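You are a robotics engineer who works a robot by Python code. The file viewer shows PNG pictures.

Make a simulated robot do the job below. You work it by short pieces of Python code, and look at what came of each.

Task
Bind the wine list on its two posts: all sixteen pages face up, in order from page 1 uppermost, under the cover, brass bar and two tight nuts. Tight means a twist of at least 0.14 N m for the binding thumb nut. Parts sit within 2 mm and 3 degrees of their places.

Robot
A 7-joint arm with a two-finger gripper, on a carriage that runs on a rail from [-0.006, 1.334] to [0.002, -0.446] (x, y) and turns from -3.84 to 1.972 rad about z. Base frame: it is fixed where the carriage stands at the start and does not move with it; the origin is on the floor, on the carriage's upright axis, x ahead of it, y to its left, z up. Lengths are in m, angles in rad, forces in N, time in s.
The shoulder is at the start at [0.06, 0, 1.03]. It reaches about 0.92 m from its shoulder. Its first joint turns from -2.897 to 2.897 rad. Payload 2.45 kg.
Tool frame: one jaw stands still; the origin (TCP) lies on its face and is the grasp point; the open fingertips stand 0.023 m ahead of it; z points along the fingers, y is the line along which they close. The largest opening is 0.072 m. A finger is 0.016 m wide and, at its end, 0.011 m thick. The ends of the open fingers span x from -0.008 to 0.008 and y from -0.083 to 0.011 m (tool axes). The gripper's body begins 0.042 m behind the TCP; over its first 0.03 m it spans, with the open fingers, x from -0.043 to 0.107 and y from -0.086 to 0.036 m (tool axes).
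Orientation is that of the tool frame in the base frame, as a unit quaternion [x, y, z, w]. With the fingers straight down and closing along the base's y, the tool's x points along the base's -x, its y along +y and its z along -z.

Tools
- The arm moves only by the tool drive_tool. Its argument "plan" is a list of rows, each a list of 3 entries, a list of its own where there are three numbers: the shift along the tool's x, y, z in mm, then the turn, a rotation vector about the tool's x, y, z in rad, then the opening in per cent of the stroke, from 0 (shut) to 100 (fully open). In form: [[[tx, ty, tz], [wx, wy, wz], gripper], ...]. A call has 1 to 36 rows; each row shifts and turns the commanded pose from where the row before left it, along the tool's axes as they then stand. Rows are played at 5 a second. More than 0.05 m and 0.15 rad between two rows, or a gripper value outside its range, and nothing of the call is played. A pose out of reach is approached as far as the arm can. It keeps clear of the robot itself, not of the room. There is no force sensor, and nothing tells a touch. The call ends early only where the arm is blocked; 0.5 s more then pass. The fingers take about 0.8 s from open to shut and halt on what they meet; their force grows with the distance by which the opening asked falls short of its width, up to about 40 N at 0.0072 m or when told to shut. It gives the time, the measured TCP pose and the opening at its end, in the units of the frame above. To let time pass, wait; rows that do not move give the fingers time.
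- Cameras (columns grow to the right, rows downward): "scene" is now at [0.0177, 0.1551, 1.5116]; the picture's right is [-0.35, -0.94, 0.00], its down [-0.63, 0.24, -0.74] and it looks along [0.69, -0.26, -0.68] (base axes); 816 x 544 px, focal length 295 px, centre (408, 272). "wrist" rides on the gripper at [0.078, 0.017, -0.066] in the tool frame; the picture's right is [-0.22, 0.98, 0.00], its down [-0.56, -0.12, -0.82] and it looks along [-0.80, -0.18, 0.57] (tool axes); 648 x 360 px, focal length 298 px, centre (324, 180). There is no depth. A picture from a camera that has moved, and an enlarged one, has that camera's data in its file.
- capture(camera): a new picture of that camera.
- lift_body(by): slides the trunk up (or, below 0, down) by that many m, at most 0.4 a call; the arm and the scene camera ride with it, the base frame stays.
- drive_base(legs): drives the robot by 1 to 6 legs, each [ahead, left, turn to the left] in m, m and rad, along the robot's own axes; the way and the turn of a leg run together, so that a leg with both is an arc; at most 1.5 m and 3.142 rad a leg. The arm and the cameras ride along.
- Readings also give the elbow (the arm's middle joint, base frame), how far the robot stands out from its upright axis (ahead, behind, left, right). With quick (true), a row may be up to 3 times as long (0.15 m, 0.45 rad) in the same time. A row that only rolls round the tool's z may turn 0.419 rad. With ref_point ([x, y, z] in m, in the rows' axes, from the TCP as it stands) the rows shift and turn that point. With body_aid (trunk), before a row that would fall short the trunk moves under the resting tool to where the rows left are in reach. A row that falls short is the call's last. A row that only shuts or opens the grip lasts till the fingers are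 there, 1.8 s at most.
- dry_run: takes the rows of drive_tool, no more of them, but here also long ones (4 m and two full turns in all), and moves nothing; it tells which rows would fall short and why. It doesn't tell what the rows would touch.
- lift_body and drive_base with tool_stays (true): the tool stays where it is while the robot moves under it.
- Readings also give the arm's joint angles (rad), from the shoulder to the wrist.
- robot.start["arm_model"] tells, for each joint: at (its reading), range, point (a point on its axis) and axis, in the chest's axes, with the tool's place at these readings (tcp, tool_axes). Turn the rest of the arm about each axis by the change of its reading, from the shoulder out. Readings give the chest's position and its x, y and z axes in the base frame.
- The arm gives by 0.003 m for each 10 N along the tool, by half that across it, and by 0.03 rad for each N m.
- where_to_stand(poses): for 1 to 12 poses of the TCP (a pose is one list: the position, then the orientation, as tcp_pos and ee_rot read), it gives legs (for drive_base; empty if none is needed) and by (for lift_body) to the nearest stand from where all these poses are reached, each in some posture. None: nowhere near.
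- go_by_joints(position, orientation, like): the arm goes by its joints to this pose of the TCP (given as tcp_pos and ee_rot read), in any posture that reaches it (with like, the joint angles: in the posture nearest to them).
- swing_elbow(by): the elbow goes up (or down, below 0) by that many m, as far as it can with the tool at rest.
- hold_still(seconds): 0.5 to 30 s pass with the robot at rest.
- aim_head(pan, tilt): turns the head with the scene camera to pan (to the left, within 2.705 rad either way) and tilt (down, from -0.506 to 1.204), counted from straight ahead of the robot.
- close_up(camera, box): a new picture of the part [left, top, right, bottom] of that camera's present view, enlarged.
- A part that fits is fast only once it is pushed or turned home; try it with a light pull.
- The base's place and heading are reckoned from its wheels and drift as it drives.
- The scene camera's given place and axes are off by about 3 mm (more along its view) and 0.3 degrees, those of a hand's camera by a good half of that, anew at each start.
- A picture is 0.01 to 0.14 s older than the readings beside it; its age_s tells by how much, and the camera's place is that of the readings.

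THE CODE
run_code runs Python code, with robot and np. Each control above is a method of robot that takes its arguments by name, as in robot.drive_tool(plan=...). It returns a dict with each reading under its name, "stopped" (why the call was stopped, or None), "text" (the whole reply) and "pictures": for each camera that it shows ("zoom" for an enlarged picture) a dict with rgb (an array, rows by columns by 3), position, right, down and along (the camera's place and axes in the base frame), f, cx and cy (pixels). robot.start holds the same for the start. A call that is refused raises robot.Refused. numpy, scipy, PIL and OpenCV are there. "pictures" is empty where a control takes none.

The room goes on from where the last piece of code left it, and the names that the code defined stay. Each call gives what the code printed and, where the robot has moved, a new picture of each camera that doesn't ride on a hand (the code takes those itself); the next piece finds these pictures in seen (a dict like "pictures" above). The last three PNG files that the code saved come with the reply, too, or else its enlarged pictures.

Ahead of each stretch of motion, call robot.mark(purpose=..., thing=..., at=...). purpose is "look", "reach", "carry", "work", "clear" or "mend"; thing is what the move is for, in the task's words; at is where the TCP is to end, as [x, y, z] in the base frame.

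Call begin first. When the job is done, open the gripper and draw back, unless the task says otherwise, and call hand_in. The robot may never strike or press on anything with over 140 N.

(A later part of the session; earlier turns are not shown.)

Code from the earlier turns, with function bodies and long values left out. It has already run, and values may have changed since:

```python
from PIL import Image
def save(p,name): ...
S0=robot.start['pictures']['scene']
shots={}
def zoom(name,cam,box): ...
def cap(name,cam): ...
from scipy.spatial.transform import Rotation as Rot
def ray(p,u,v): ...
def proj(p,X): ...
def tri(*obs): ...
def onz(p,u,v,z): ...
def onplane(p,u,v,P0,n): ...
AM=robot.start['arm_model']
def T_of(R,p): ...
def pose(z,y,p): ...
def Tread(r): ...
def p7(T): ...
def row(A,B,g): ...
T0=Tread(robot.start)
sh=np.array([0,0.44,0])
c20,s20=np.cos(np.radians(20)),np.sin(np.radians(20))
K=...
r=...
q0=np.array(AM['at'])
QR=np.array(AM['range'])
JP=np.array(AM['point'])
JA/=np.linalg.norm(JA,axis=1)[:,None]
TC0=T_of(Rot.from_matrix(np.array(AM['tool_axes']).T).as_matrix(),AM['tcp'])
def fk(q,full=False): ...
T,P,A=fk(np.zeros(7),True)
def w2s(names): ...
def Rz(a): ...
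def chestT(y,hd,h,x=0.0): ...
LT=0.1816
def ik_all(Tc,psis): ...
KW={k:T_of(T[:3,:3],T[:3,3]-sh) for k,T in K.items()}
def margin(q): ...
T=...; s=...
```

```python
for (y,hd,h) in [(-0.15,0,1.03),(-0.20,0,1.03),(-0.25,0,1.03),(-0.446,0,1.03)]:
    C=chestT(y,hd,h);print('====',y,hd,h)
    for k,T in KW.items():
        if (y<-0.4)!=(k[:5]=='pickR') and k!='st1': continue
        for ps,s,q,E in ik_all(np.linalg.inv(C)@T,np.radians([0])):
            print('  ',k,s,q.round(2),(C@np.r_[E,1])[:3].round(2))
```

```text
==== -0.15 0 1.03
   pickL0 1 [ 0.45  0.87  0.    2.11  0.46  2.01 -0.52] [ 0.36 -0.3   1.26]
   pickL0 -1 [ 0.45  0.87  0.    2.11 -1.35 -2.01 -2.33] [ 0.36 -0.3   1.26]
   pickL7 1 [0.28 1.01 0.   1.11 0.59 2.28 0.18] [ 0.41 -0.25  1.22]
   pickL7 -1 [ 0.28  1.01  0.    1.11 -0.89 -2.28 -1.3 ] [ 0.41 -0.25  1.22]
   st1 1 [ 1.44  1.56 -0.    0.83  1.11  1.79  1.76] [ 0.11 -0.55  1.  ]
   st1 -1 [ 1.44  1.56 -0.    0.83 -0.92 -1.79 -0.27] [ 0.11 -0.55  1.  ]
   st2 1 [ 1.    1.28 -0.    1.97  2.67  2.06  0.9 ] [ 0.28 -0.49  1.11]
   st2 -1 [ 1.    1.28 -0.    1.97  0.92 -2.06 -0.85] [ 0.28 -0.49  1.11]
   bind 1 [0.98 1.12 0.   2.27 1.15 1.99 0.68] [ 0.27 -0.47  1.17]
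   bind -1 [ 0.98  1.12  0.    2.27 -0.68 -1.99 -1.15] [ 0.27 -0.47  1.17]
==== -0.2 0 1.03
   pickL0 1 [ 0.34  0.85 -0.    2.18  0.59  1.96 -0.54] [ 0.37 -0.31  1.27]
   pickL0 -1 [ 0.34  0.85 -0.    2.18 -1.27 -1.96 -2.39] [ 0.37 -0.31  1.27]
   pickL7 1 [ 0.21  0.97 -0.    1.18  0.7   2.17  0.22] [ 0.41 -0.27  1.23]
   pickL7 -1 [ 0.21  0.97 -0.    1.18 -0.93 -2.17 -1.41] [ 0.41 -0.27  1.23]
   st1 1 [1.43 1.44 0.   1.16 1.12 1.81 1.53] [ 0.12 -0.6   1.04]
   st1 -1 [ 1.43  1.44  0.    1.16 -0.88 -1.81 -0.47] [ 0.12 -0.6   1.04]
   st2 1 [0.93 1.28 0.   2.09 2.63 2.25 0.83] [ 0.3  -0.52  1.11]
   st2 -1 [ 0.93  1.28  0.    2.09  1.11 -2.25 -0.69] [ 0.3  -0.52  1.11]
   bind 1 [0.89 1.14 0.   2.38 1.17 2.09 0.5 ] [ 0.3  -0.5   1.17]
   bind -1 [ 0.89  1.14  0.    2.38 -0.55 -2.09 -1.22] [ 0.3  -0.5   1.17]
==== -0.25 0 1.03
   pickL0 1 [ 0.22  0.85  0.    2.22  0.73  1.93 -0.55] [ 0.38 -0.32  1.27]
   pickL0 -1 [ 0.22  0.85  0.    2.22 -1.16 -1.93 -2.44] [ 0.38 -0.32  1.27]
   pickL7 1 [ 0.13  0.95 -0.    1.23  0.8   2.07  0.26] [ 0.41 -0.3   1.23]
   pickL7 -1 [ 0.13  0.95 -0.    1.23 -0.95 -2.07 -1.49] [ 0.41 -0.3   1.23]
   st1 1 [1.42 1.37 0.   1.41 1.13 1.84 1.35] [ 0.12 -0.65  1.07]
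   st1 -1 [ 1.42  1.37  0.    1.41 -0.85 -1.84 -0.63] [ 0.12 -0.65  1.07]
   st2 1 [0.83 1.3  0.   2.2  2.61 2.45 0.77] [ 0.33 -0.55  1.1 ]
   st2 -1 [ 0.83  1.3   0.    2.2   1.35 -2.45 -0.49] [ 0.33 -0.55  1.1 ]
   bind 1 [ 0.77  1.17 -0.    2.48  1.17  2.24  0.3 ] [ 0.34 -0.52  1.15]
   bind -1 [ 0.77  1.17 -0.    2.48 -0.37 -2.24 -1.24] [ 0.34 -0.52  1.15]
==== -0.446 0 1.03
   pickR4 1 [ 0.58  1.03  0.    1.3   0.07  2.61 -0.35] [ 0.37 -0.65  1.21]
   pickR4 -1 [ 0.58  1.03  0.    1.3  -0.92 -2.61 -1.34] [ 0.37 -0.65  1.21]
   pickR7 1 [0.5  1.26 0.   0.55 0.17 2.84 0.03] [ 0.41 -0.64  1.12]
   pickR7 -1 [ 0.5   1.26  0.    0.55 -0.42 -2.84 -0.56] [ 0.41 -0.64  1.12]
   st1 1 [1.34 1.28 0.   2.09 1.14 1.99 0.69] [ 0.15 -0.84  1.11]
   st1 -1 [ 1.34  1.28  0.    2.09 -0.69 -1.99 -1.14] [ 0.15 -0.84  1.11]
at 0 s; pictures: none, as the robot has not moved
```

```python
robot.mark(purpose='reach',thing='page 16',at=[0.165,-0.835,1.19])
r=robot.drive_base(legs=[[0,-0.435,0]]);print(r['text'])
cap('sA','scene');cap('wA','wrist');
```

```text
time_s: 2.8
tcp_pos: [0.1678, -0.8285, 1.1902]
ee_rot: [0.002, 1.0, 0.001, 0.0]
gripper_width: 0.0721
joint angles: [1.525, 0.129, 0.241, 1.733, -0.478, 1.525, -1.723]
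elbow: [0.0731, -0.5219, 1.4277]
trunk travel left (down, up): [-0.513, 0.077]
robot x, y, heading: [0.0009, -0.434, -0.003]
stands out: [0.224, 0.228, 1.977, 0.483]
chest position: [0.0028, -0.432, 1.0303]
chest axes: [[1.0, -0.0024, -0.0003], [0.0024, 1.0, -0.0002], [0.0003, 0.0002, 1.0]]
head pan, tilt: [-0.363, 0.744]
at 3 s; pictures: scene, sA.png, wA.png
```

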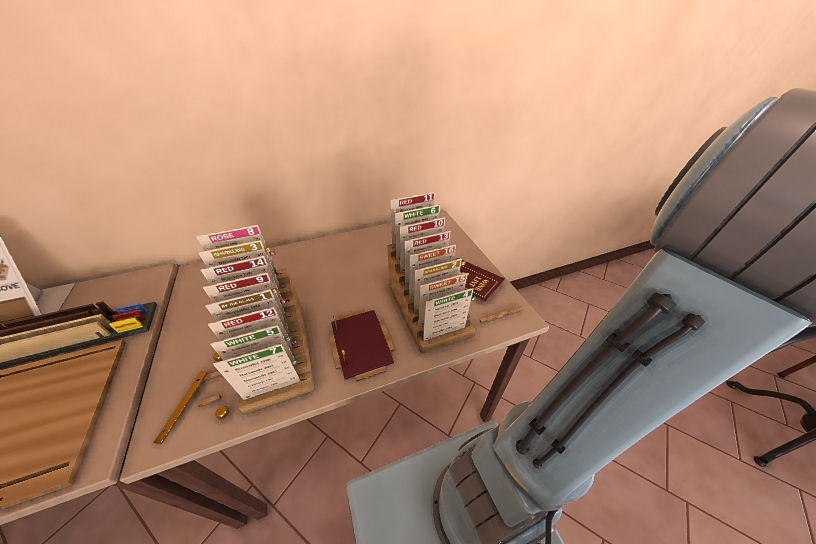

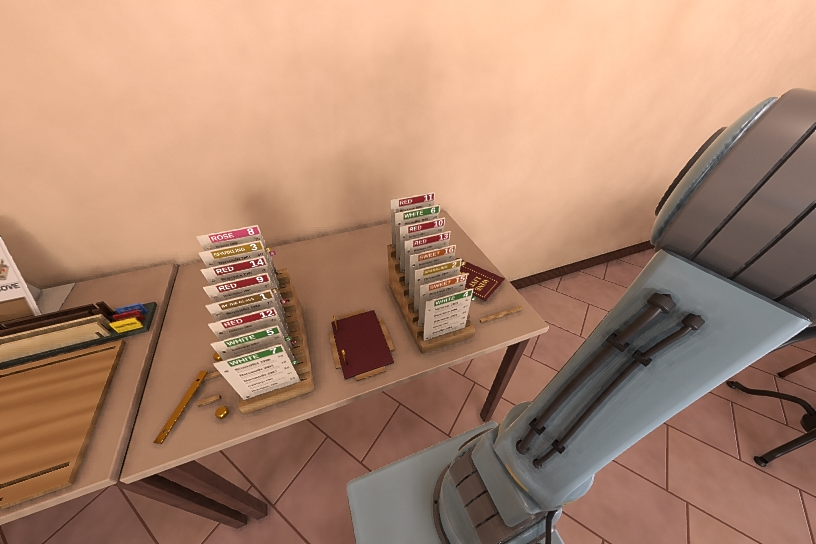

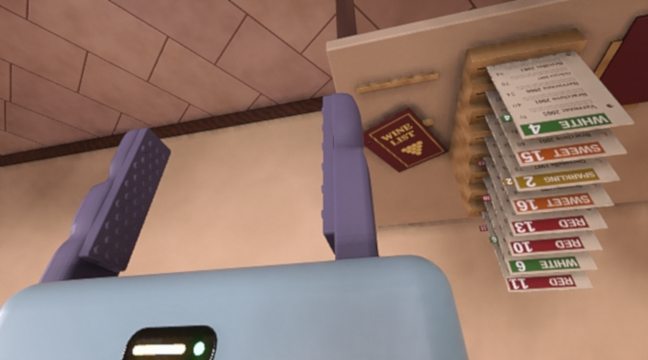

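```python
rA=r
zoom('b0','scene',[425,255,561,345])
zoom('b1','scene',[295,300,431,390])
zoom('b2','wrist',[320,20,500,180]);
```

```text
at 3 s; pictures: b0.png, b1.png, b2.png
```

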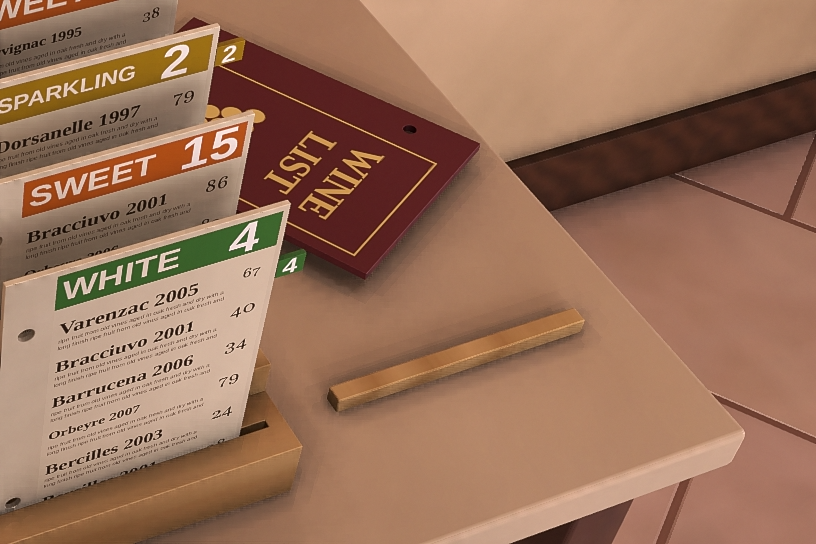

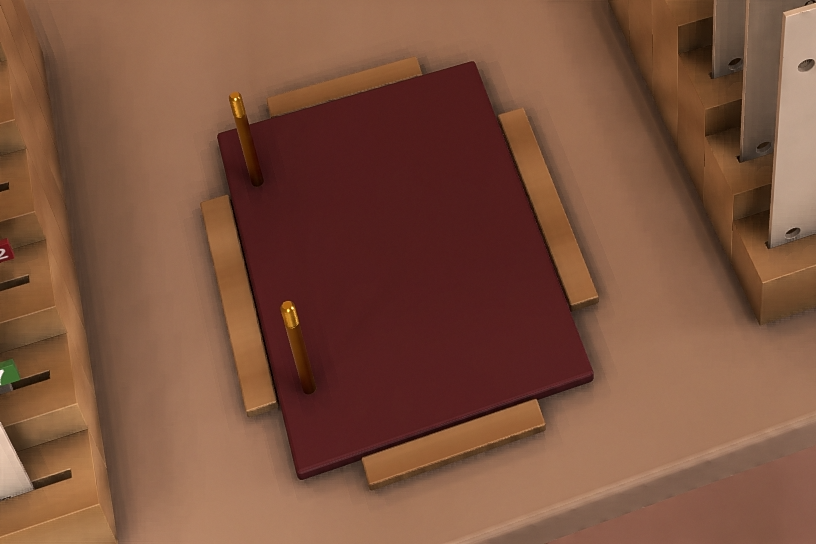

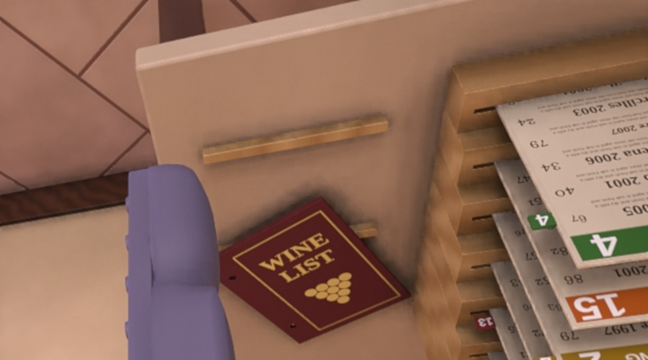

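```python
zoom('b3','scene',[360,185,500,300])
zoom('b4','wrist',[470,40,648,170])
zoom('b5','wrist',[460,150,648,300]);
```

```text
at 3 s; pictures: b3.png, b4.png, b5.png
```

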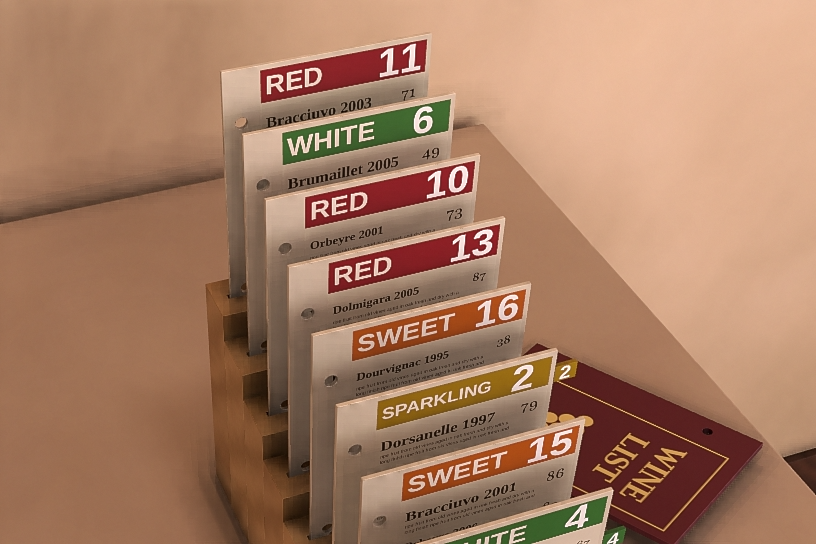

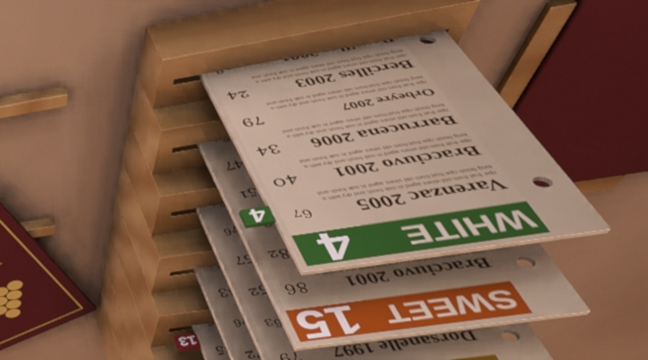

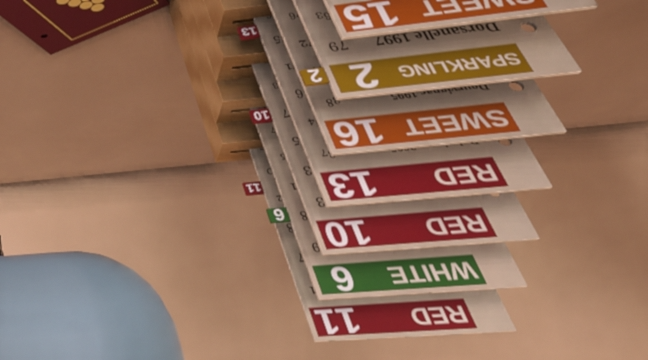

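```python
from scipy.optimize import least_squares
import cv2
meta={}
for n in ['z0','z1','z2','a0','a1','a2','a3']: meta[n]=('s',0)
for n in ['w0','w1','w2','w3','w4']: meta[n]=('w',0)
for n in ['sA','b0','b1','b3']: meta[n]=('s',1)
for n in ['wA','b2','b4','b5']: meta[n]=('w',1)
def camT(p):
    R=np.c_[p['right'],p['down'],p['along']];U,_,V=np.linalg.svd(R);return T_of(U@V,p['position'])
def se3(v): return T_of(Rot.from_rotvec(v[3:6]).as_matrix(),v[:3])
def Dst(v): # planar error about the work area
    c=np.array([0.0,-0.3,0]);R=Rz(v[2]);return T_of(R,c-R@c+[v[0],v[1],0])
OBS={
'pn_top':[('z2',355,296),('w2',399,185),('b1',288,304)],
'pn_base':[('z2',333,374),('w2',379,114),('b1',309,389)],
'pf_top':[('z2',243,151),('w2',387,321),('b1',235,96)],
'pf_base':[('z2',229,229),('w2',371,252),('b1',257,181)],
'bNL':[('z2',345,435),('w2',402,52),('b1',300,474)],
'bNR':[('z2',550,366),('w2',172,97),('b1',593,375)],
'bFR':[('z2',363,144),('w2',203,309),('b1',474,61)],
'p4TL':[('a1',220,181),('w1',527,226),('b0',4,282),('b4',610,230)],
'p4TR':[('a1',437,123),('w1',330,251),('b0',290,201),('b4',301,276)],
'p4hT':[('a1',213,237),('w1',511,184),('b0',26.5,335.5),('b4',542,182),('b1',806.5,65)],
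'p4hB':[('a1',127,408),('w1',518,57),('b0',13,503),('b4',427,40),('b1',793,233)],
'p15TL':[('a1',180,103),('w1',541,288),('b3',361,475),('b4',591,312)],
'p15TR':[('a1',395,48),('w1',349,309),('b0',254,111),('b4',300,349)],
'p2TR':[('z1',486,230),('b0',219,23),('b5',333,99),('b3',557,348)],
'p2TL':[('z1',380,254),('b5',581,71),('b3',336,403)],
'p16TR':[('z1',466,193),('b5',335,155),('b3',531,282)],
'p16TL':[('z1',361,217),('b5',566,130),('b3',312,332)],
'p13TR':[('z1',447,158),('b5',327,206),('b3',505,216)],
'p13TL':[('z1',342,180),('b5',552,188),('b3',289,264)],
'p10TR':[('z1',430,124),('b5',323,253),('b3',480,154)],
'p10TL':[('z1',324,144),('b5',539,238),('b3',266,197)],
'p6TR':[('z1',410,90),('b5',318,299),('b3',456,93)],
'p6TL':[('z1',305,109),('b5',527,286),('b3',244,133)],
'p11TR':[('z1',393,57),('b5',315,341),('b3',432,33)],
'p11TL':[('z1',288,75),('b5',515,331),('b3',222,70)],
'p7TR':[('z2',210,224),('w3',448,239)],
'p7hT':[('a0',645,112),('w3',620,175)],
'p7hB':[('a0',638,280),('w3',535,76)],
'cov1':[('w4',311,79),('b0',364,274),('b2',322,198)],
'cov2':[('w4',164,199),('b0',479,143)],
'covh1':[('w4',248,223),('b0',410,129),('b2',232,278)],
'covh2':[('w4',452,313),('b2',293,326)],
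'cov3':[('b3',538,344),('b2',299,343)],
'tcorner':[('w1',27,38),('b0',743,432),('b2',137,68)],
'stripLNtop':[('a1',355,335),('b0',338,399),('b2',388,123)],
'stripRNtop':[('a1',554,273),('b0',584,320),('b2',203,155)],
'stripLNbot':[('a1',355,347),('b0',339,411)],
'rackRNLbot':[('z2',667,333),('b1',759,322)],
'rackRNRtop':[('a1',361,366),('w1',329,61),('b0',301,446),('b4',159,57)],
}
def bundle(OBS,nst,extra=None,sig=1.2):
    names=list(OBS);X0=np.array([tri(*OBS[n])[0] for n in names])
    CT={o[0]:camT(shots[o[0]]) for n in names for o in OBS[n]}
    def unpack(x):
        return {'s':se3(x[:6]),'w':se3(x[6:12])},[np.eye(4)]+[Dst(x[12+3*i:15+3*i]) for i in range(nst-1)],dict(zip(names,x[12+3*(nst-1):].reshape(-1,3)))
    def res(x):
        E,D,X=unpack(x);Ci={k:np.linalg.inv(D[meta[k][1]]@T@E[meta[k][0]]) for k,T in CT.items()};o=[]
        for n in names:
            for k,u,v in OBS[n]:
                p=shots[k];c=Ci[k][:3,:3]@X[n]+Ci[k][:3,3]
                o+=[(p['cx']+p['f']*c[0]/c[2]-u)/sig,(p['cy']+p['f']*c[1]/c[2]-v)/sig]
        o+=list(x[:6]/[.003,.003,.005,.005,.005,.005])+list(x[6:12]/[.002,.002,.003,.003,.003,.003])
        for i in range(nst-1): o+=list(x[12+3*i:15+3*i]/[.003,.006,.005])
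        if extra: o+=extra(X)
        return np.array(o)
    s=least_squares(res,np.r_[np.zeros(12+3*(nst-1)),X0.ravel()],x_scale=0.001)
    return s,*unpack(s.x)
def ex(X):
    o=list((X['pn_top']-X['pn_base'])[:2]/.0007)+list((X['pf_top']-X['pf_base'])[:2]/.0007)
    o+=[(X['pn_top']-X['pf_top'])[2]/.0003,(X['pn_base']-X['pf_base'])[2]/.0003]
    o+=[(X[k]-X['bNL'])[2]/.0005 for k in('bNR','bFR')]+[(X[k]-X['tcorner'])[2]/.0007 for k in('stripLNbot','rackRNLbot')]
    for p in (4,15,2,16,13,10,6,11): o+=[(X[f'p{p}TL']-X[f'p{p}TR'])[2]/.0004]
    o+=[(X['p4hT']-X['p7hT'])[2]/.0004,(X['p4hB']-X['p7hB'])[2]/.0004,(X['p4hT']-X['p4hB'])[1]/.0004]
    return o
s,E,D,X=bundle(OBS,2,ex)
print('rms',np.sqrt(np.mean(s.fun**2)),s.x[:15].round(4))
for k,v in X.items(): print(k,v)
```

```text
rms 0.7906048337597358 [ 0.0002  0.0011 -0.0014 -0.0047 -0.0028 -0.0026 -0.0001  0.0004  0.0005 -0.0011 -0.0021 -0.0007 -0.0017 -0.0005 -0.0008]
pn_top [ 0.4618 -0.2685  0.8551]
pn_base [ 0.4612 -0.2679  0.7892]
pf_top [ 0.5817 -0.2676  0.8551]
pf_base [ 0.5814 -0.2673  0.7892]
bNL [ 0.4254 -0.2554  0.7838]
bNR [ 0.4256 -0.3899  0.7839]
bFR [ 0.622  -0.39    0.7839]
p4TL [ 0.4439 -0.484   0.9749]
p4TR [ 0.4435 -0.6147  0.9747]
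p4hT [ 0.4421 -0.495   0.9396]
p4hB [ 0.4423 -0.4949  0.8187]
p15TL [ 0.4798 -0.4837  0.9958]
p15TR [ 0.4784 -0.6133  0.9958]
p2TR [ 0.517  -0.6153  1.0139]
p2TL [ 0.5167 -0.4838  1.0143]
p16TR [ 0.5511 -0.6134  1.0353]
p16TL [ 0.5521 -0.4839  1.0352]
p13TR [ 0.5883 -0.6144  1.055 ]
p13TL [ 0.5887 -0.484   1.0552]
p10TR [ 0.6233 -0.6143  1.075 ]
p10TL [ 0.6249 -0.4841  1.0751]
p6TR [ 0.6604 -0.6145  1.0948]
p6TL [ 0.6614 -0.484   1.0949]
p11TR [ 0.6962 -0.6143  1.1151]
p11TL [ 0.6979 -0.4842  1.1152]
p7TR [ 0.4437 -0.1536  0.9732]
p7hT [ 0.4404 -0.0328  0.9399]
p7hB [ 0.4405 -0.0327  0.819 ]
cov1 [ 0.5239 -0.7382  0.7939]
cov2 [ 0.5919 -0.8584  0.7892]
covh1 [ 0.6165 -0.827   0.7903]
covh2 [ 0.7225 -0.7682  0.7843]
cov3 [ 0.7612 -0.7617  0.7801]
tcorner [ 0.375  -0.8723  0.7781]
stripLNtop [ 0.4612 -0.6851  0.7862]
stripRNtop [ 0.4603 -0.8355  0.7858]
stripLNbot [ 0.4586 -0.6861  0.7784]
rackRNLbot [ 0.426  -0.473   0.7787]
rackRNRtop [ 0.4267 -0.64    0.8103]
at 3 s; pictures: none, as the robot has not moved
```

```python
TA=Tread(rA);WC=np.linalg.inv(TA)@camT(shots['wA']);print(WC)
def toolray(u,v,f=297.9,cx=324,cy=180):
    d=WC[:3,:3]@np.array([(u-cx)/f,(v-cy)/f,1]);return WC[:3,3],d
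for uv in [(324,96),(340,93),(354,100),(361,125),(364,150),(370,190),(378,255),(335,255),(333,160),(333,96)]:
    c,d=toolray(*uv);print(uv,((c+d*(0.008-c[0])/d[0])*1000).round(1))
for uv in [(147,128),(128,131),(108,170),(80,205),(42,280),(80,262),(122,272),(170,150)]:
    c,d=toolray(*uv);print('mv',uv,((c+d*(0.008-c[0])/d[0])*1000).round(1))
zoom('c0','wrist',[280,80,420,270])
p=zoom('c1','scene',[410,280,490,345]);print(p['f'])
p=zoom('c2','scene',[325,310,365,370]);print(p['f'])
```

```text
[[-0.2181 -0.5596 -0.7995  0.0785]
 [ 0.9759 -0.1227 -0.1804  0.0168]
 [ 0.0028 -0.8196  0.5729 -0.0658]
 [ 0.      0.      0.      1.    ]]
(324, 96) [ 8.   0.8 22.5]
(340, 93) [ 8.   6.8 22.6]
(354, 100) [ 8.  11.7 17.5]
(361, 125) [ 8.  13.3  4.8]
(364, 150) [ 8.  13.4 -5.9]
(370, 190) [  8.   14.  -20.6]
(378, 255) [  8.   14.3 -39.4]
(335, 255) [  8.    3.8 -38.5]
(333, 160) [ 8.   3.7 -8.2]
(333, 96) [ 8.   4.2 21.6]
mv (147, 128) [  8.  -74.2  22.2]
mv (128, 131) [  8.  -83.4  22.4]
mv (108, 170) [  8.  -83.2   2. ]
mv (80, 205) [  8.  -87.6 -12.8]
mv (42, 280) [  8.  -86.5 -39.1]
mv (80, 262) [  8.  -75.3 -34.4]
mv (122, 272) [  8.  -58.4 -38.6]
mv (170, 150) [  8.  -58.4   7.3]
2468.4
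2674.1
at 3 s; pictures: c0.png, c1.png, c2.png
```

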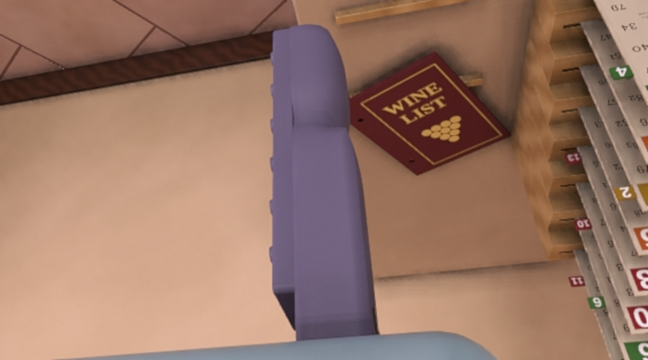

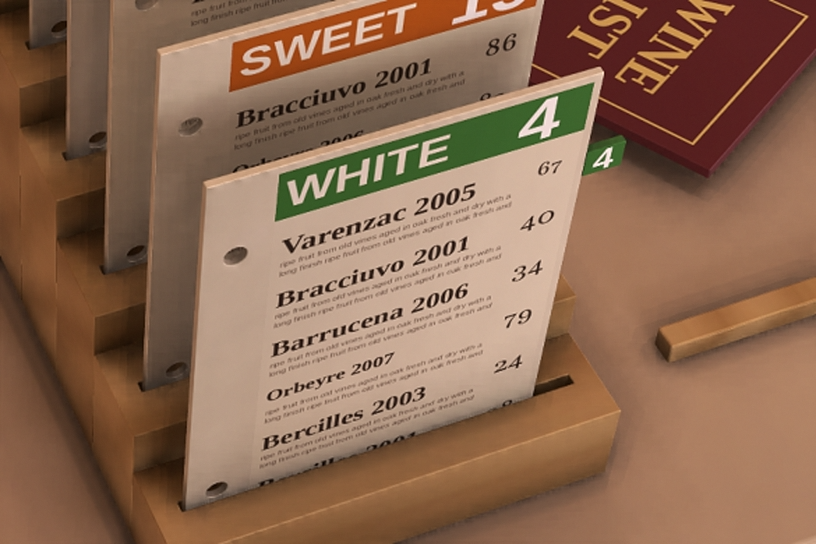

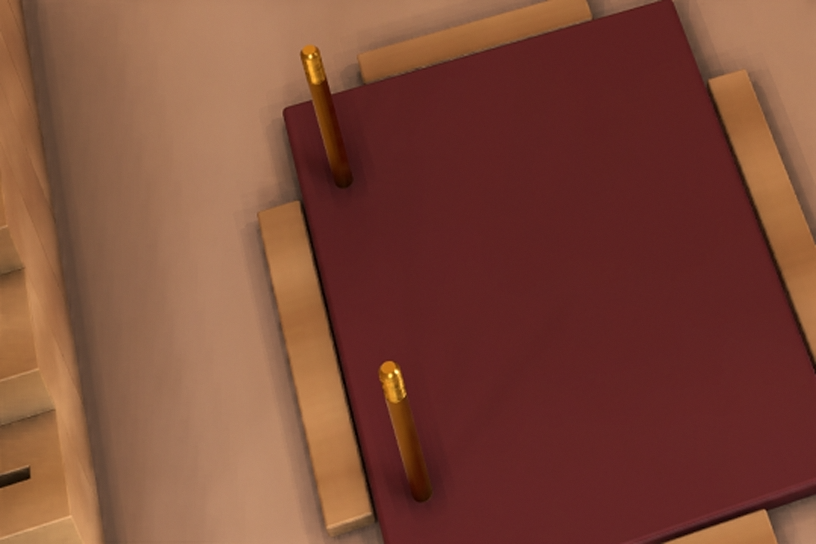

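```python
from scipy.spatial.transform import Slerp
def interp(A,B,t):
    rv=Rot.from_matrix(A[:3,:3].T@B[:3,:3]).as_rotvec()
    return T_of(A[:3,:3]@Rot.from_rotvec(rv*t).as_matrix(),A[:3,3]*(1-t)+B[:3,3]*t)
def dist(A,B): return np.linalg.norm(A[:3,3]-B[:3,3]),np.linalg.norm(Rot.from_matrix(A[:3,:3].T@B[:3,:3]).as_rotvec())
def W(T,g,v=0.042,b=0.04,w=0.135): return dict(T=T,g=g,v=v,b=b,w=w)
def make(Ts,wps,acc=0.016):
    """smooth path -> list of (pose,grip), one for each row"""
    P=[Ts]+[w['T'] for w in wps];n=len(wps)
    L=[max(1e-6,max(dist(P[i],P[i+1])[0],0.3*dist(P[i],P[i+1])[1])) for i in range(n)]
    S=[(Ts,0)]
    for i in range(n):
        t0=0 if i==0 else min(0.5,wps[i-1]['b']/L[i]);t1=1 if i==n-1 else 1-min(0.5,wps[i]['b']/L[i])
        for t in np.linspace(t0,t1,25)[1:]: S.append((interp(P[i],P[i+1],t),i))
        if i<n-1 and wps[i]['b']>0:
            A=interp(P[i],P[i+1],t1);B=interp(P[i+1],P[i+2],min(0.5,wps[i]['b']/L[i+1]))
            for t in np.linspace(0,1,21)[1:]: S.append((interp(interp(A,P[i+1],t),interp(P[i+1],B,t),t),i if t<=0.5 else i+1))
    ds=[];vm=[]
    for k in range(1,len(S)):
        d,a=dist(S[k-1][0],S[k][0]);w=wps[S[k][1]];s=max(d,0.3*a,1e-9);ds.append(s);vm.append(s/max(d/w['v'],a/w['w'],s/0.05))
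    ds=np.array(ds);v=np.array(vm);u=0.004
    for k in range(len(v)): u=min(v[k],np.sqrt(u*u+2*acc*ds[k]));v[k]=u
    u=0.002
    for k in range(len(v)-1,-1,-1): u=min(v[k],np.sqrt(u*u+2*acc*ds[k]));v[k]=u
    t=np.r_[0,np.cumsum(ds/v)];N=max(1,int(np.ceil(t[-1])));out=[]
    for x in np.linspace(0,t[-1],N+1)[1:]:
        k=min(len(t)-1,max(1,np.searchsorted(t,x)));out.append((interp(S[k-1][0],S[k][0],(x-t[k-1])/max(1e-12,t[k]-t[k-1])),wps[S[k][1]]['g']))
    return out
def rows_of(Ts,seq):
    R=[];A=Ts
    for T,g in seq: R.append(row(A,T,g));A=T
    return R
state=dict(r=rA);log=[]
def upd(r):
    state['r']=r;log.append({k:v for k,v in r.items() if k not in('pictures','text')});return r
def cur(): return Tread(state['r'])
def chest(): return T_of(np.array(state['r']['chest axes']).T,state['r']['chest position'])
def psi_of(q):
    T,P,A=fk(np.array(q),True);S=P[1];n=P[5]-S;n/=np.linalg.norm(n);up=np.array([0,0,1.])-n*n[2];up/=np.linalg.norm(up);e=P[3]-S
    return np.degrees(np.arctan2(e@np.cross(n,up),e@up))
def show(T=None):
    r=state['r'];s=f"t={r['time_s']} tcp={np.array(r['tcp_pos'])} w={r['gripper_width']} q={np.array(r['joint angles']).round(2)} psi={psi_of(r['joint angles']):.0f} chest={np.array(r['chest position'])} stop={r['stopped']}"
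    if T is not None: s+=f" err_mm={((cur()[:3,3]-T[:3,3])*1000).round(1)} rot_mrad={(Rot.from_matrix(cur()[:3,:3]@T[:3,:3].T).as_rotvec()*1000).round(1)}"
    print(s)
def play(seq,dry=True,quiet=False):
    R=rows_of(cur(),seq)
    for k in range(0,len(R),36):
        if dry:
            d=robot.dry_run(plan=R[k:k+36])
            if 'every row' not in d['text']: raise RuntimeError(d['text'])
        r=upd(robot.drive_tool(plan=R[k:k+36]))
        if r['stopped']: show();raise RuntimeError(r['text'])
    if not quiet: show(seq[-1][0])
    return r
def off(T,tool=(0,0,0),base=(0,0,0)):
    U=T.copy();U[:3,3]+=T[:3,:3]@np.array(tool,float)+np.array(base,float);return U
# ---- world model
ZT=0.778;TH=0.003
rack={'R':[4,15,2,16,13,10,6,11],'L':[7,5,12,1,9,14,3,8]}
YR={'R':-0.6143,'L':-0.1525};X0={'R':0.4435,'L':0.4425}
gone=set()
def where(n):
    s='R' if n in rack['R'] else 'L';return s,rack[s].index(n)
def obstacles(skip=()):
    B={'table':([0.375,-0.873,0.74],[1.08,0.23,ZT]),'strip':([0.459,-0.836,ZT],[0.471,-0.685,0.787]),
       'post1':([0.458,-0.271,ZT],[0.465,-0.265,0.856]),'post2':([0.578,-0.271,ZT],[0.585,-0.264,0.856]),
       'stack':([0.425,-0.391,ZT],[0.623,-0.255,0.788+TH*len(gone)])}
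    for s in 'RL':
        for i,n in enumerate(rack[s]):
            B[f'step{s}{i}']=([0.426+0.036*i,YR[s]-0.03,ZT],[0.462+0.036*i,YR[s]+0.142,0.811+0.02*i])
            if n not in gone and n not in skip: B[f'page{n}']=([X0[s]+0.036*i-0.002,YR[s]-0.014,0.79+0.02*i],[X0[s]+0.036*i+0.004,YR[s]+0.13,0.975+0.02*i])
    return {k:v for k,v in B.items() if k not in skip}
def boxpts(lo,hi,st=0.008):
    ax=[np.linspace(l,h,max(2,int((h-l)/st)+1)) for l,h in zip(lo,hi)];G=np.stack(np.meshgrid(*ax),-1).reshape(-1,3)
    return G[((np.abs(G-lo)<1e-9)|(np.abs(G-hi)<1e-9)).any(1)]
BODY=boxpts([-0.043,-0.086,-0.10],[0.107,0.036,-0.042])
def fingers(wd): return np.r_[boxpts([-0.008,0,-0.042],[0.008,0.014,0.023],0.004),boxpts([-0.008,-wd-0.016,-0.042],[0.008,-wd,0.023],0.004)]
PAGE=np.r_[boxpts([-0.065,-0.095,0],[0.065,0.095,TH],0.005)]  # page frame: x right, y up, z out of the face, origin on its back
def dmin(P,B,rad=0):
    best=(9,None)
    for k,(lo,hi) in B.items():
        d=np.linalg.norm(np.maximum(0,np.maximum(np.array(lo)-P,P-np.array(hi))),axis=1).min()-rad
        if d<best[0]: best=(d,k)
    return best
def app(T,P): return np.asarray(P)@T[:3,:3].T+T[:3,3]
def check(seq,G=None,skip=(),C=None,psis=(-15,0,25),Dw=np.eye(4),verbose=False):
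    B=obstacles(skip);C=chest() if C is None else C;worst={}
    def note(k,v,j):
        if k not in worst or v[0]<worst[k][0]: worst[k]=(round(float(v[0]),4),v[1],j)
    for j,(T,g) in enumerate(seq):
        Tw=Dw@T
        note('body',dmin(app(Tw,BODY),B),j);note('fingers',dmin(app(Tw,fingers(max(TH,g*0.00072))),B),j)
        note('wrist',dmin(app(Tw,[[0,0,-z] for z in np.linspace(0.12,0.19,5)]),B,0.055),j)
        if G is not None:
            v=dmin(app(Tw@G,PAGE),B);note('page',v,j)
            if verbose: print(j,Tw[:3,3].round(3),round(v[0],3),v[1])
        sol=[s for s in ik_all(np.linalg.inv(C)@T,np.radians(psis)) if s[1]==1]
        note('joint',(max([margin(s[2]) for s in sol]) if sol else -1,None),j)
        for s in sol:
            Ew=app(Dw@C,s[3]);Ww=app(Tw,[0,0,-LT]);note('arm',dmin(np.linspace(Ew,Ww,12),B,0.06),j)
    print(len(seq),'rows',worst);return worst
def page_in_rack(n):
    s,i=where(n);return T_of(np.array([[0,0,-1],[-1,0,0],[0,1,0.]]),[X0[s]+0.036*i+TH-0.0005,YR[s]+0.065,0.88+0.02*i])
def grip_on_page(u,v,a):
    """tool pose in the page frame; fixed jaw on the page's back; a: 0 from the top, -90 from the right, -180 from the foot"""
    a=np.radians(a);return pose([np.sin(a),-np.cos(a),0],[0,0,-1],[u,v,0])
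n=16;G1=grip_on_page(0.063,0.040,-78);Tp=page_in_rack(n)@G1;print(Tp)
pre=off(Tp,(0,0.005,-0.045))
seq=make(cur(),[W(off(pre,(0.02,0,-0.05)),22,b=0.08),W(pre,22)])
check(seq);print(robot.dry_run(plan=rows_of(cur(),seq))['text'])
```

```text
[[ 0.      1.      0.      0.554 ]
 [ 0.2079  0.      0.9781 -0.6123]
 [ 0.9781  0.     -0.2079  0.98  ]
 [ 0.      0.      0.      1.    ]]
17 rows {'body': (0.0559, 'page13', 16), 'fingers': (0.0052, 'page16', 16), 'wrist': (0.0904, 'page16', 16), 'joint': (0.3914, None, 11), 'arm': (0.089, 'page2', 16)}
every row is in reach
at 3 s; pictures: scene
```

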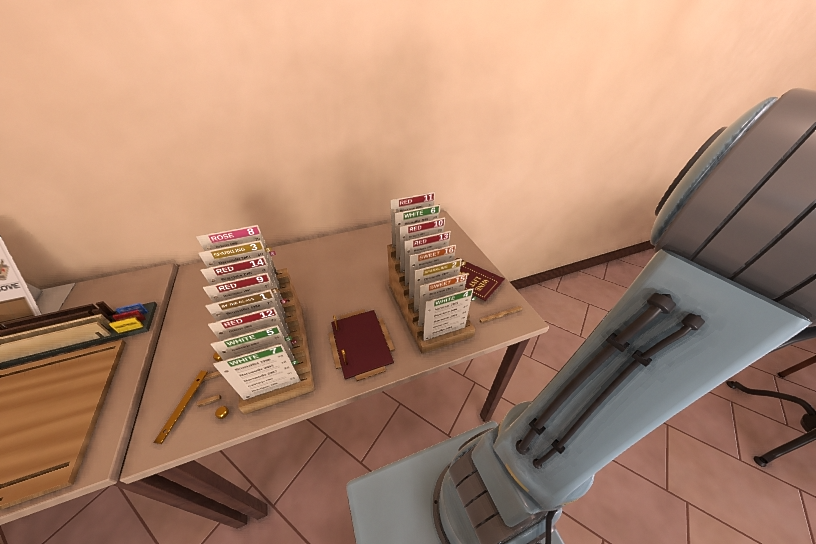

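```python
Dw=D[1].copy()
def O(T): return np.linalg.inv(Dw)@T
robot.mark(purpose='reach',thing='page 16',at=list(O(Tp)[:3,3]))
seq=make(cur(),[W(O(off(pre,(0.02,0,-0.05))),22,b=0.08),W(O(pre),22)])
play(seq,dry=False)
cap('d0','wrist');meta['d0']=('w',1)
zoom('d1','scene',[430,150,630,330]);meta['d1']=('s',1)
```

```text
t=6.5 tcp=[ 0.5594 -0.6565  0.9912] w=0.0154 q=[ 0.69  1.02  0.02  1.25 -0.02  2.45 -0.26] psi=1 chest=[ 0.0024 -0.4327  1.0294] stop=None err_mm=[-1.6 -1.2  1.8] rot_mrad=[1.2 0.2 1.1]
at 7 s; pictures: scene, d0.png, d1.png
```

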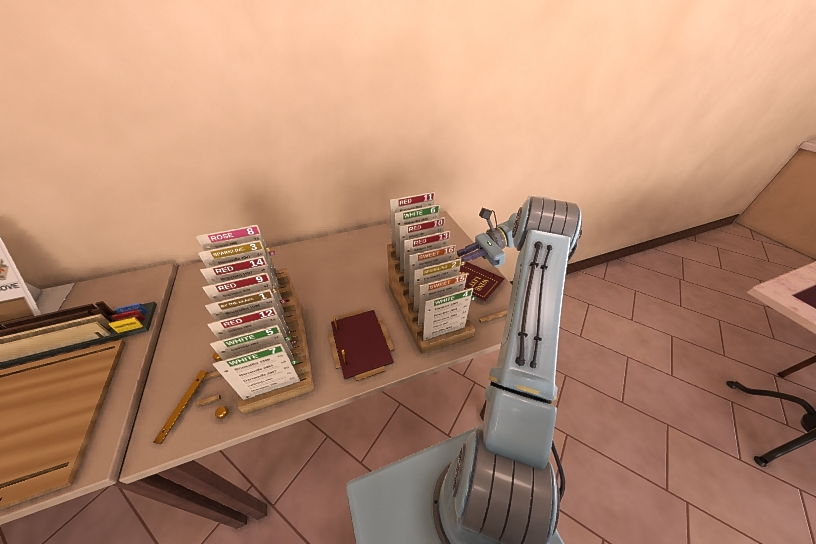

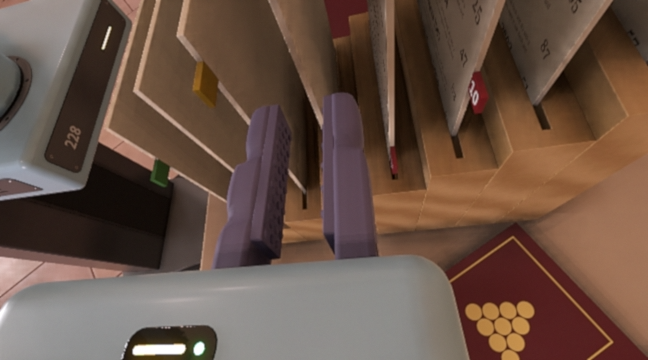

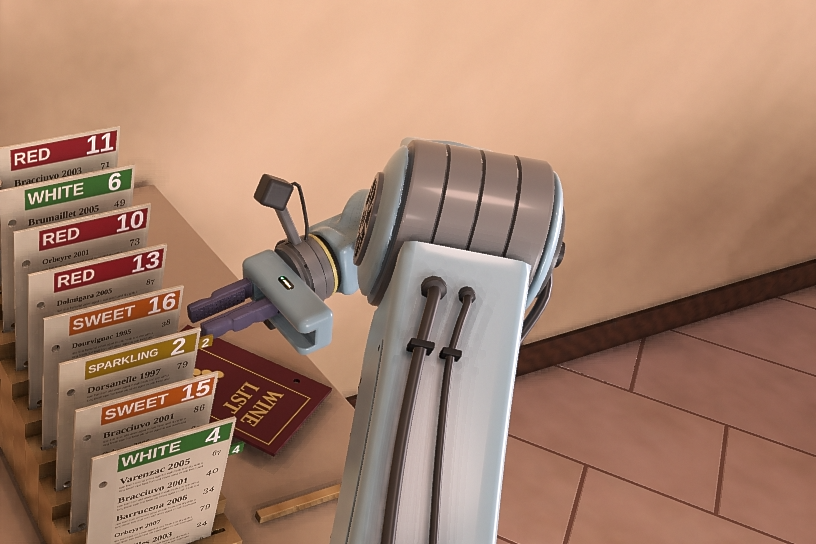

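```python
def camW(name,Dw_=None):
    p=shots[name];cam='s' if np.array(p['position'])[2]>1.4 and p['rgb'].shape[0]==544 else 'w'
    return (Dw if Dw_ is None else Dw_)@camT(p)@E[cam]
def projW(name,Xw,Dw_=None):
    p=shots[name];c=app(np.linalg.inv(camW(name,Dw_)),Xw);return np.stack([p['cx']+p['f']*c[...,0]/c[...,2],p['cy']+p['f']*c[...,1]/c[...,2]],-1)
def rayW(name,u,v):
    p=shots[name];C=camW(name);d=C[:3,:3]@np.array([(u-p['cx'])/p['f'],(v-p['cy'])/p['f'],1]);return C[:3,3],d/np.linalg.norm(d)
def planeW(name,u,v,P0,nrm):
    c,d=rayW(name,u,v);return c+d*((np.asarray(P0,float)-c)@nrm)/(d@nrm)
def zW(name,u,v,z): return planeW(name,u,v,[0,0,z],np.array([0,0,1.]))
def overlay(name,lines=(),points=(),out=None,k=1):
    im=shots[name]['rgb'].copy()
    if k!=1: im=cv2.resize(im,None,fx=k,fy=k,interpolation=cv2.INTER_CUBIC)
    Ci=np.linalg.inv(camW(name))
    for L in lines:
        L=np.array(L);Q=np.concatenate([np.linspace(L[i],L[i+1],12) for i in range(len(L)-1)]);Q=Q[app(Ci,Q)[:,2]>0.02]
        if len(Q)>1: cv2.polylines(im,[np.round(((projW(name,Q)+OFF)*k+(k-1)/2)*16).astype(np.int32)],False,(0,255,255),1,cv2.LINE_AA,4)
    for P in points:
        u=(projW(name,np.array(P))+OFF)*k+(k-1)/2;cv2.drawMarker(im,(int(round(u[0])),int(round(u[1]))),(0,255,0),cv2.MARKER_CROSS,7,1)
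    Image.fromarray(im).save((out or name+'_o')+'.png')
OFF=0.0
def outline(Tpg,z): return app(Tpg,[[-.065,-.095,z],[.065,-.095,z],[.065,.095,z],[-.065,.095,z],[-.065,-.095,z]])
zoom('d2','wrist',[200,0,520,220]);meta['d2']=('w',1)
overlay('d2',[outline(page_in_rack(n),z) for n in (2,16,13,10) for z in (0,TH)],k=1.5)
```

```text
at 7 s; pictures: d2.png, d2_o.png
```

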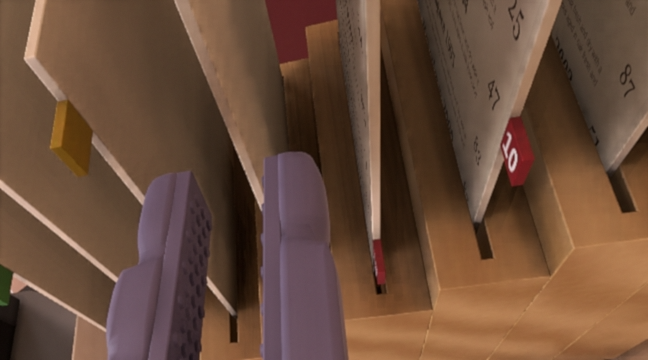

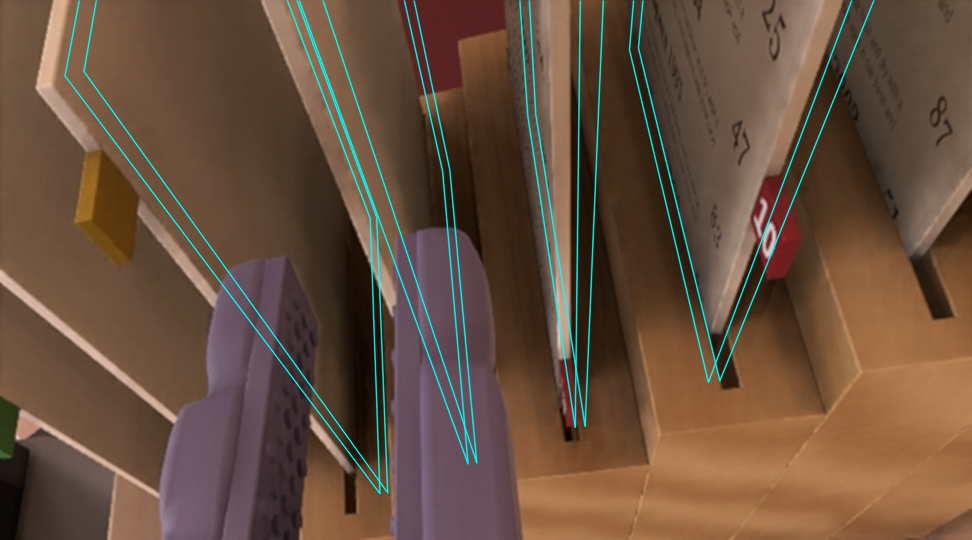

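```python
ny=np.array([0,1.,0])
for k,uv in {'16 front top':(175.5,0),'16 back top':(190,0),'16 front low':(252,180),'16 back low':(260,180),'13 front':(366,0),'13 back':(380,0),'13 f low':(372,230),'13 b low':(380,230),
 '2 TR front':(25,57),'2 TR back':(37,60),'10 front':(549,0),'10 back':(561,0),'10 slot entry':(478,222),'6 slot entry':(612,170),'2 slot entry':(234,314)}.items():
    print(k,planeW('d2',*uv,[0,YR['R'],0],ny))
print((Dw@cur())[:3,3], shots['d2']['f'])
```

```text
16 front top [ 0.5466 -0.6143  1.0187]
16 back top [ 0.5493 -0.6143  1.018 ]
16 front low [ 0.5473 -0.6143  0.9587]
16 back low [ 0.5496 -0.6143  0.9581]
13 front [ 0.583  -0.6143  1.0095]
13 back [ 0.5858 -0.6143  1.0088]
13 f low [ 0.5828 -0.6143  0.9173]
13 b low [ 0.5857 -0.6143  0.9165]
2 TR front [ 0.5103 -0.6143  1.0144]
2 TR back [ 0.5123 -0.6143  1.0131]
10 front [ 0.6193 -0.6143  1.0004]
10 back [ 0.6217 -0.6143  0.9998]
10 slot entry [ 0.6208 -0.6143  0.912 ]
6 slot entry [ 0.6569 -0.6143  0.9332]
2 slot entry [ 0.5112 -0.6143  0.8505]
[ 0.5574 -0.6575  0.9912] 487.4
at 7 s; pictures: none, as the robot has not moved
```

```python
TH=0.0025;X0={'R':0.4415-TH,'L':0.4405-TH}
def page_in_rack(n):
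    s,i=where(n);return T_of(np.array([[0,0,-1],[-1,0,0],[0,1,0.]]),[X0[s]+0.036*i+TH,YR[s]+0.065,0.88+0.02*i])
Tp=page_in_rack(16)@G1
seq=make(cur(),[W(O(off(Tp,(0,0.004,-0.012))),22,v=0.02,b=0.01),W(O(off(Tp,(0,0.0006,0))),22,v=0.012)])
play(seq)
def grip(g,n=1):
    r=upd(robot.drive_tool(plan=[[[0,0,0],[0,0,0],g]]*n));show();return r
grip(0)
zoom('d3','wrist',[200,0,520,220]);
```

```text
t=7.7 tcp=[ 0.5515 -0.6128  0.9785] w=0.0154 q=[ 0.6   0.97 -0.04  1.42  0.12  2.32 -0.26] psi=-2 chest=[ 0.0024 -0.4327  1.0294] stop=None err_mm=[-0.5 -1.5 -1.5] rot_mrad=[-1.   0.2  1.1]
t=8.5 tcp=[ 0.5514 -0.6129  0.9786] w=0.0026 q=[ 0.6   0.97 -0.04  1.42  0.12  2.32 -0.26] psi=-2 chest=[ 0.0024 -0.4328  1.0294] stop=None
at 9 s; pictures: scene, d3.png
```

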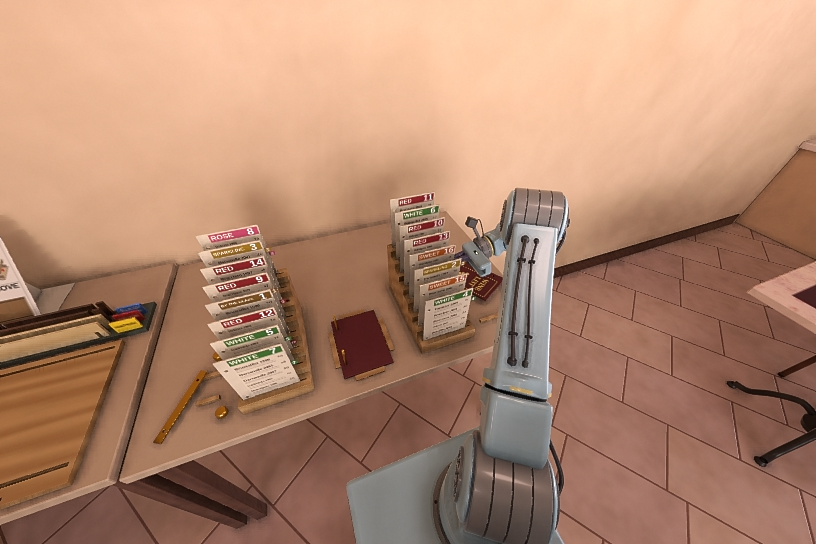

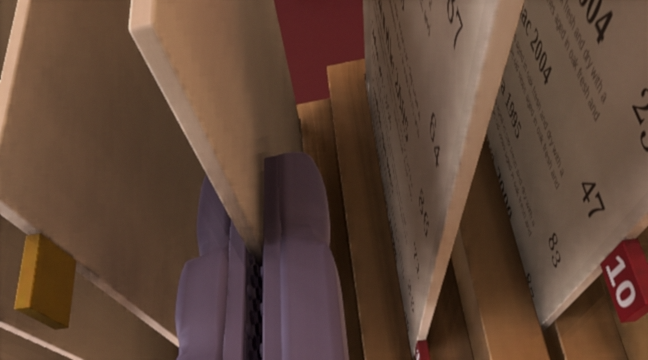

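```python
Gh=np.linalg.inv(Dw@cur())@page_in_rack(16);print(Gh)
def station(cx=0.390,cy=-0.760,z=None): return T_of(np.array([[-1,0,0],[0,-1,0],[0,0,1.]]),[cx,cy,ZT if z is None else z])
def carry1(Tw,Gh,lift,hover=0.022):
    Ts=station()@np.linalg.inv(Gh);up=off(Tw,base=(0,0,lift))
    mid=interp(up,Ts,0.45);mid[:3,3]=[0.34,-0.76,min(up[2,3]-0.04,1.10)]
    return [W(O(off(Tw,base=(0,0,0.035))),0,v=0.022,b=0.01),W(O(up),0,b=0.03),W(O(mid),0,b=0.09),W(O(off(Ts,base=(-0.008,0,0.09))),0,b=0.05),W(O(off(Ts,base=(0,0,hover))),0)]
seq=make(cur(),carry1(Dw@cur(),Gh,0.205))
check(seq[4:],G=Gh,skip=(16,),Dw=Dw,verbose=True);print(robot.dry_run(plan=rows_of(cur(),seq)[:36])['text'])
```

```text
[[-0.2089  0.9779  0.     -0.0243]
 [-0.0011 -0.0002 -1.      0.0001]
 [-0.9779 -0.2089  0.0012  0.0712]
 [ 0.      0.      0.      1.    ]]
0 [ 0.549 -0.614  1.128] 0.031 page2
1 [ 0.547 -0.616  1.169] 0.034 page13
2 [ 0.519 -0.635  1.171] 0.024 page2
3 [ 0.489 -0.656  1.159] 0.035 page15
4 [ 0.459 -0.677  1.148] 0.046 page15
5 [ 0.43  -0.697  1.136] 0.056 page4
6 [ 0.4   -0.718  1.124] 0.07 page4
7 [ 0.375 -0.736  1.11 ] 0.078 page4
8 [ 0.355 -0.751  1.092] 0.078 page4
9 [ 0.342 -0.762  1.071] 0.073 page4
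10 [ 0.335 -0.769  1.046] 0.06 page4
11 [ 0.332 -0.773  1.02 ] 0.044 page4
12 [ 0.33  -0.778  0.993] 0.026 page4
13 [ 0.327 -0.782  0.966] 0.018 page4
14 [ 0.324 -0.787  0.939] 0.012 page4
15 [ 0.322 -0.791  0.912] 0.014 page4
16 [ 0.319 -0.796  0.882] 0.028 page4
17 [ 0.321 -0.799  0.842] 0.026 stepR1
18 [ 0.324 -0.799  0.813] 0.021 stepR0
19 [ 0.325 -0.799  0.8  ] 0.014 strip
20 rows {'body': (0.0514, 'page10', 0), 'fingers': (0.0266, 'table', 19), 'wrist': (0.0906, 'page13', 0), 'page': (0.0124, 'page4', 14), 'joint': (0.4988, None, 16), 'arm': (0.1385, 'page10', 0)}
every row is in reach
at 9 s; pictures: scene
```

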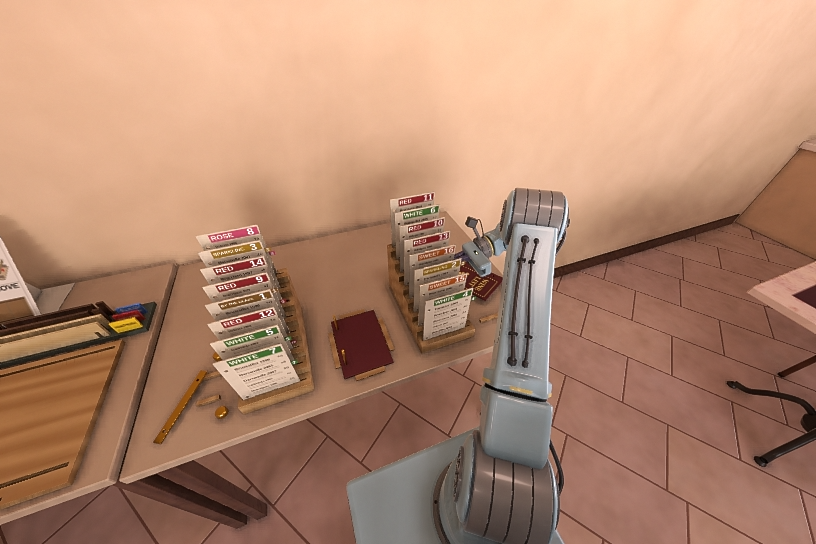

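```python
def carry1(Tw,Gh,lift,hover=0.022):
    Ts=station()@np.linalg.inv(Gh);up=off(Tw,base=(0,0,lift))
    mid=interp(up,Ts,0.5);mid[:3,3]=[0.325,-0.80,min(up[2,3]-0.05,1.09)]
    return [W(O(off(Tw,base=(0,0,0.035))),0,v=0.02,b=0.01),W(O(up),0,v=0.036,b=0.03),W(O(mid),0,b=0.09),W(O(off(Ts,base=(-0.012,-0.008,0.09))),0,b=0.05),W(O(off(Ts,base=(0,0,hover))),0,v=0.03)]
seq=make(cur(),carry1(Dw@cur(),Gh,0.215))
w=check(seq[4:],G=Gh,skip=(16,),Dw=Dw)
robot.mark(purpose='carry',thing='page 16, to the table edge for a regrip at its foot',at=list(seq[-1][0][:3,3]))
play(seq)
cap('e0','wrist');meta['e0']=('w',1)
zoom('e1','scene',[450,280,600,380]);meta['e1']=('s',1)
```

```text
22 rows {'body': (0.0399, 'page13', 0), 'fingers': (0.0266, 'table', 21), 'wrist': (0.077, 'page13', 0), 'page': (0.0136, 'strip', 21), 'joint': (0.5252, None, 18), 'arm': (0.1272, 'page13', 0)}
t=14.2 tcp=[ 0.3273 -0.7972  0.798 ] w=0.0026 q=[ 1.08  1.29 -0.33  1.96  0.79  2.44  0.58] psi=-21 chest=[ 0.003  -0.4323  1.0306] stop=None err_mm=[-0.2  0.6 -2. ] rot_mrad=[-1.8 -3.   3.1]
at 14 s; pictures: scene, e0.png, e1.png
```

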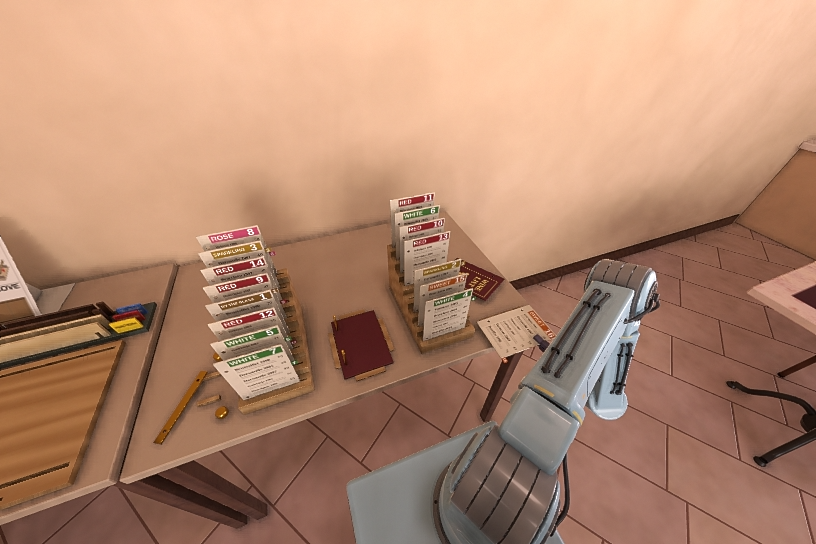

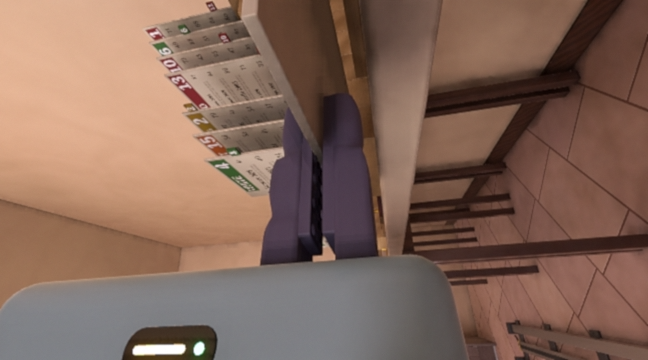

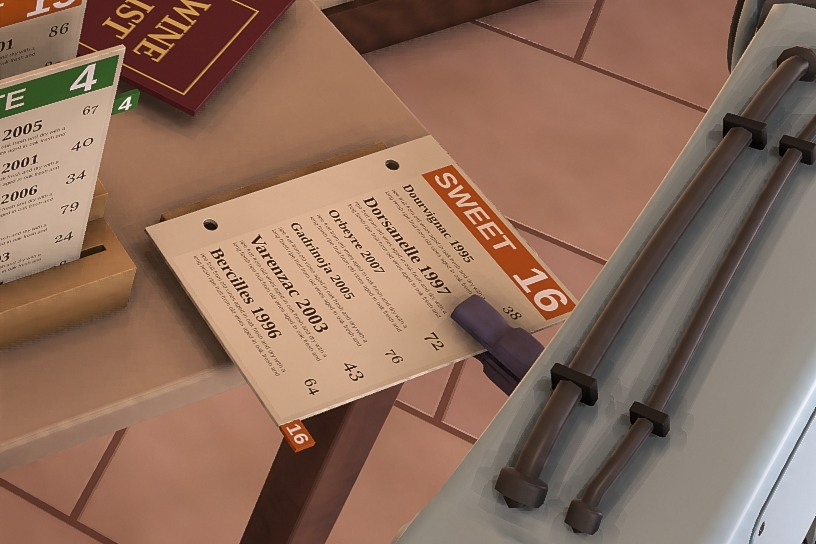

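```python
zoom('e2','wrist',[240,0,460,200]);meta['e2']=('w',1)
Tpg=Dw@cur()@Gh
L=[outline(Tpg,0),outline(Tpg,TH),[[0.375,-0.873,ZT],[0.375,0.2,ZT]],[[0.459,-0.836,ZT],[0.459,-0.685,ZT],[0.459,-0.685,0.786],[0.459,-0.836,0.786]]]
overlay('e2',L,k=1.5);overlay('e1',L,points=app(Tpg,[[-.054,.06,TH],[-.054,-.06,TH]]))
print(camW('e2')[:3,3])
```

```text
[ 0.2781 -0.8855  0.7805]
at 14 s; pictures: e2.png, e2_o.png, e1_o.png
```

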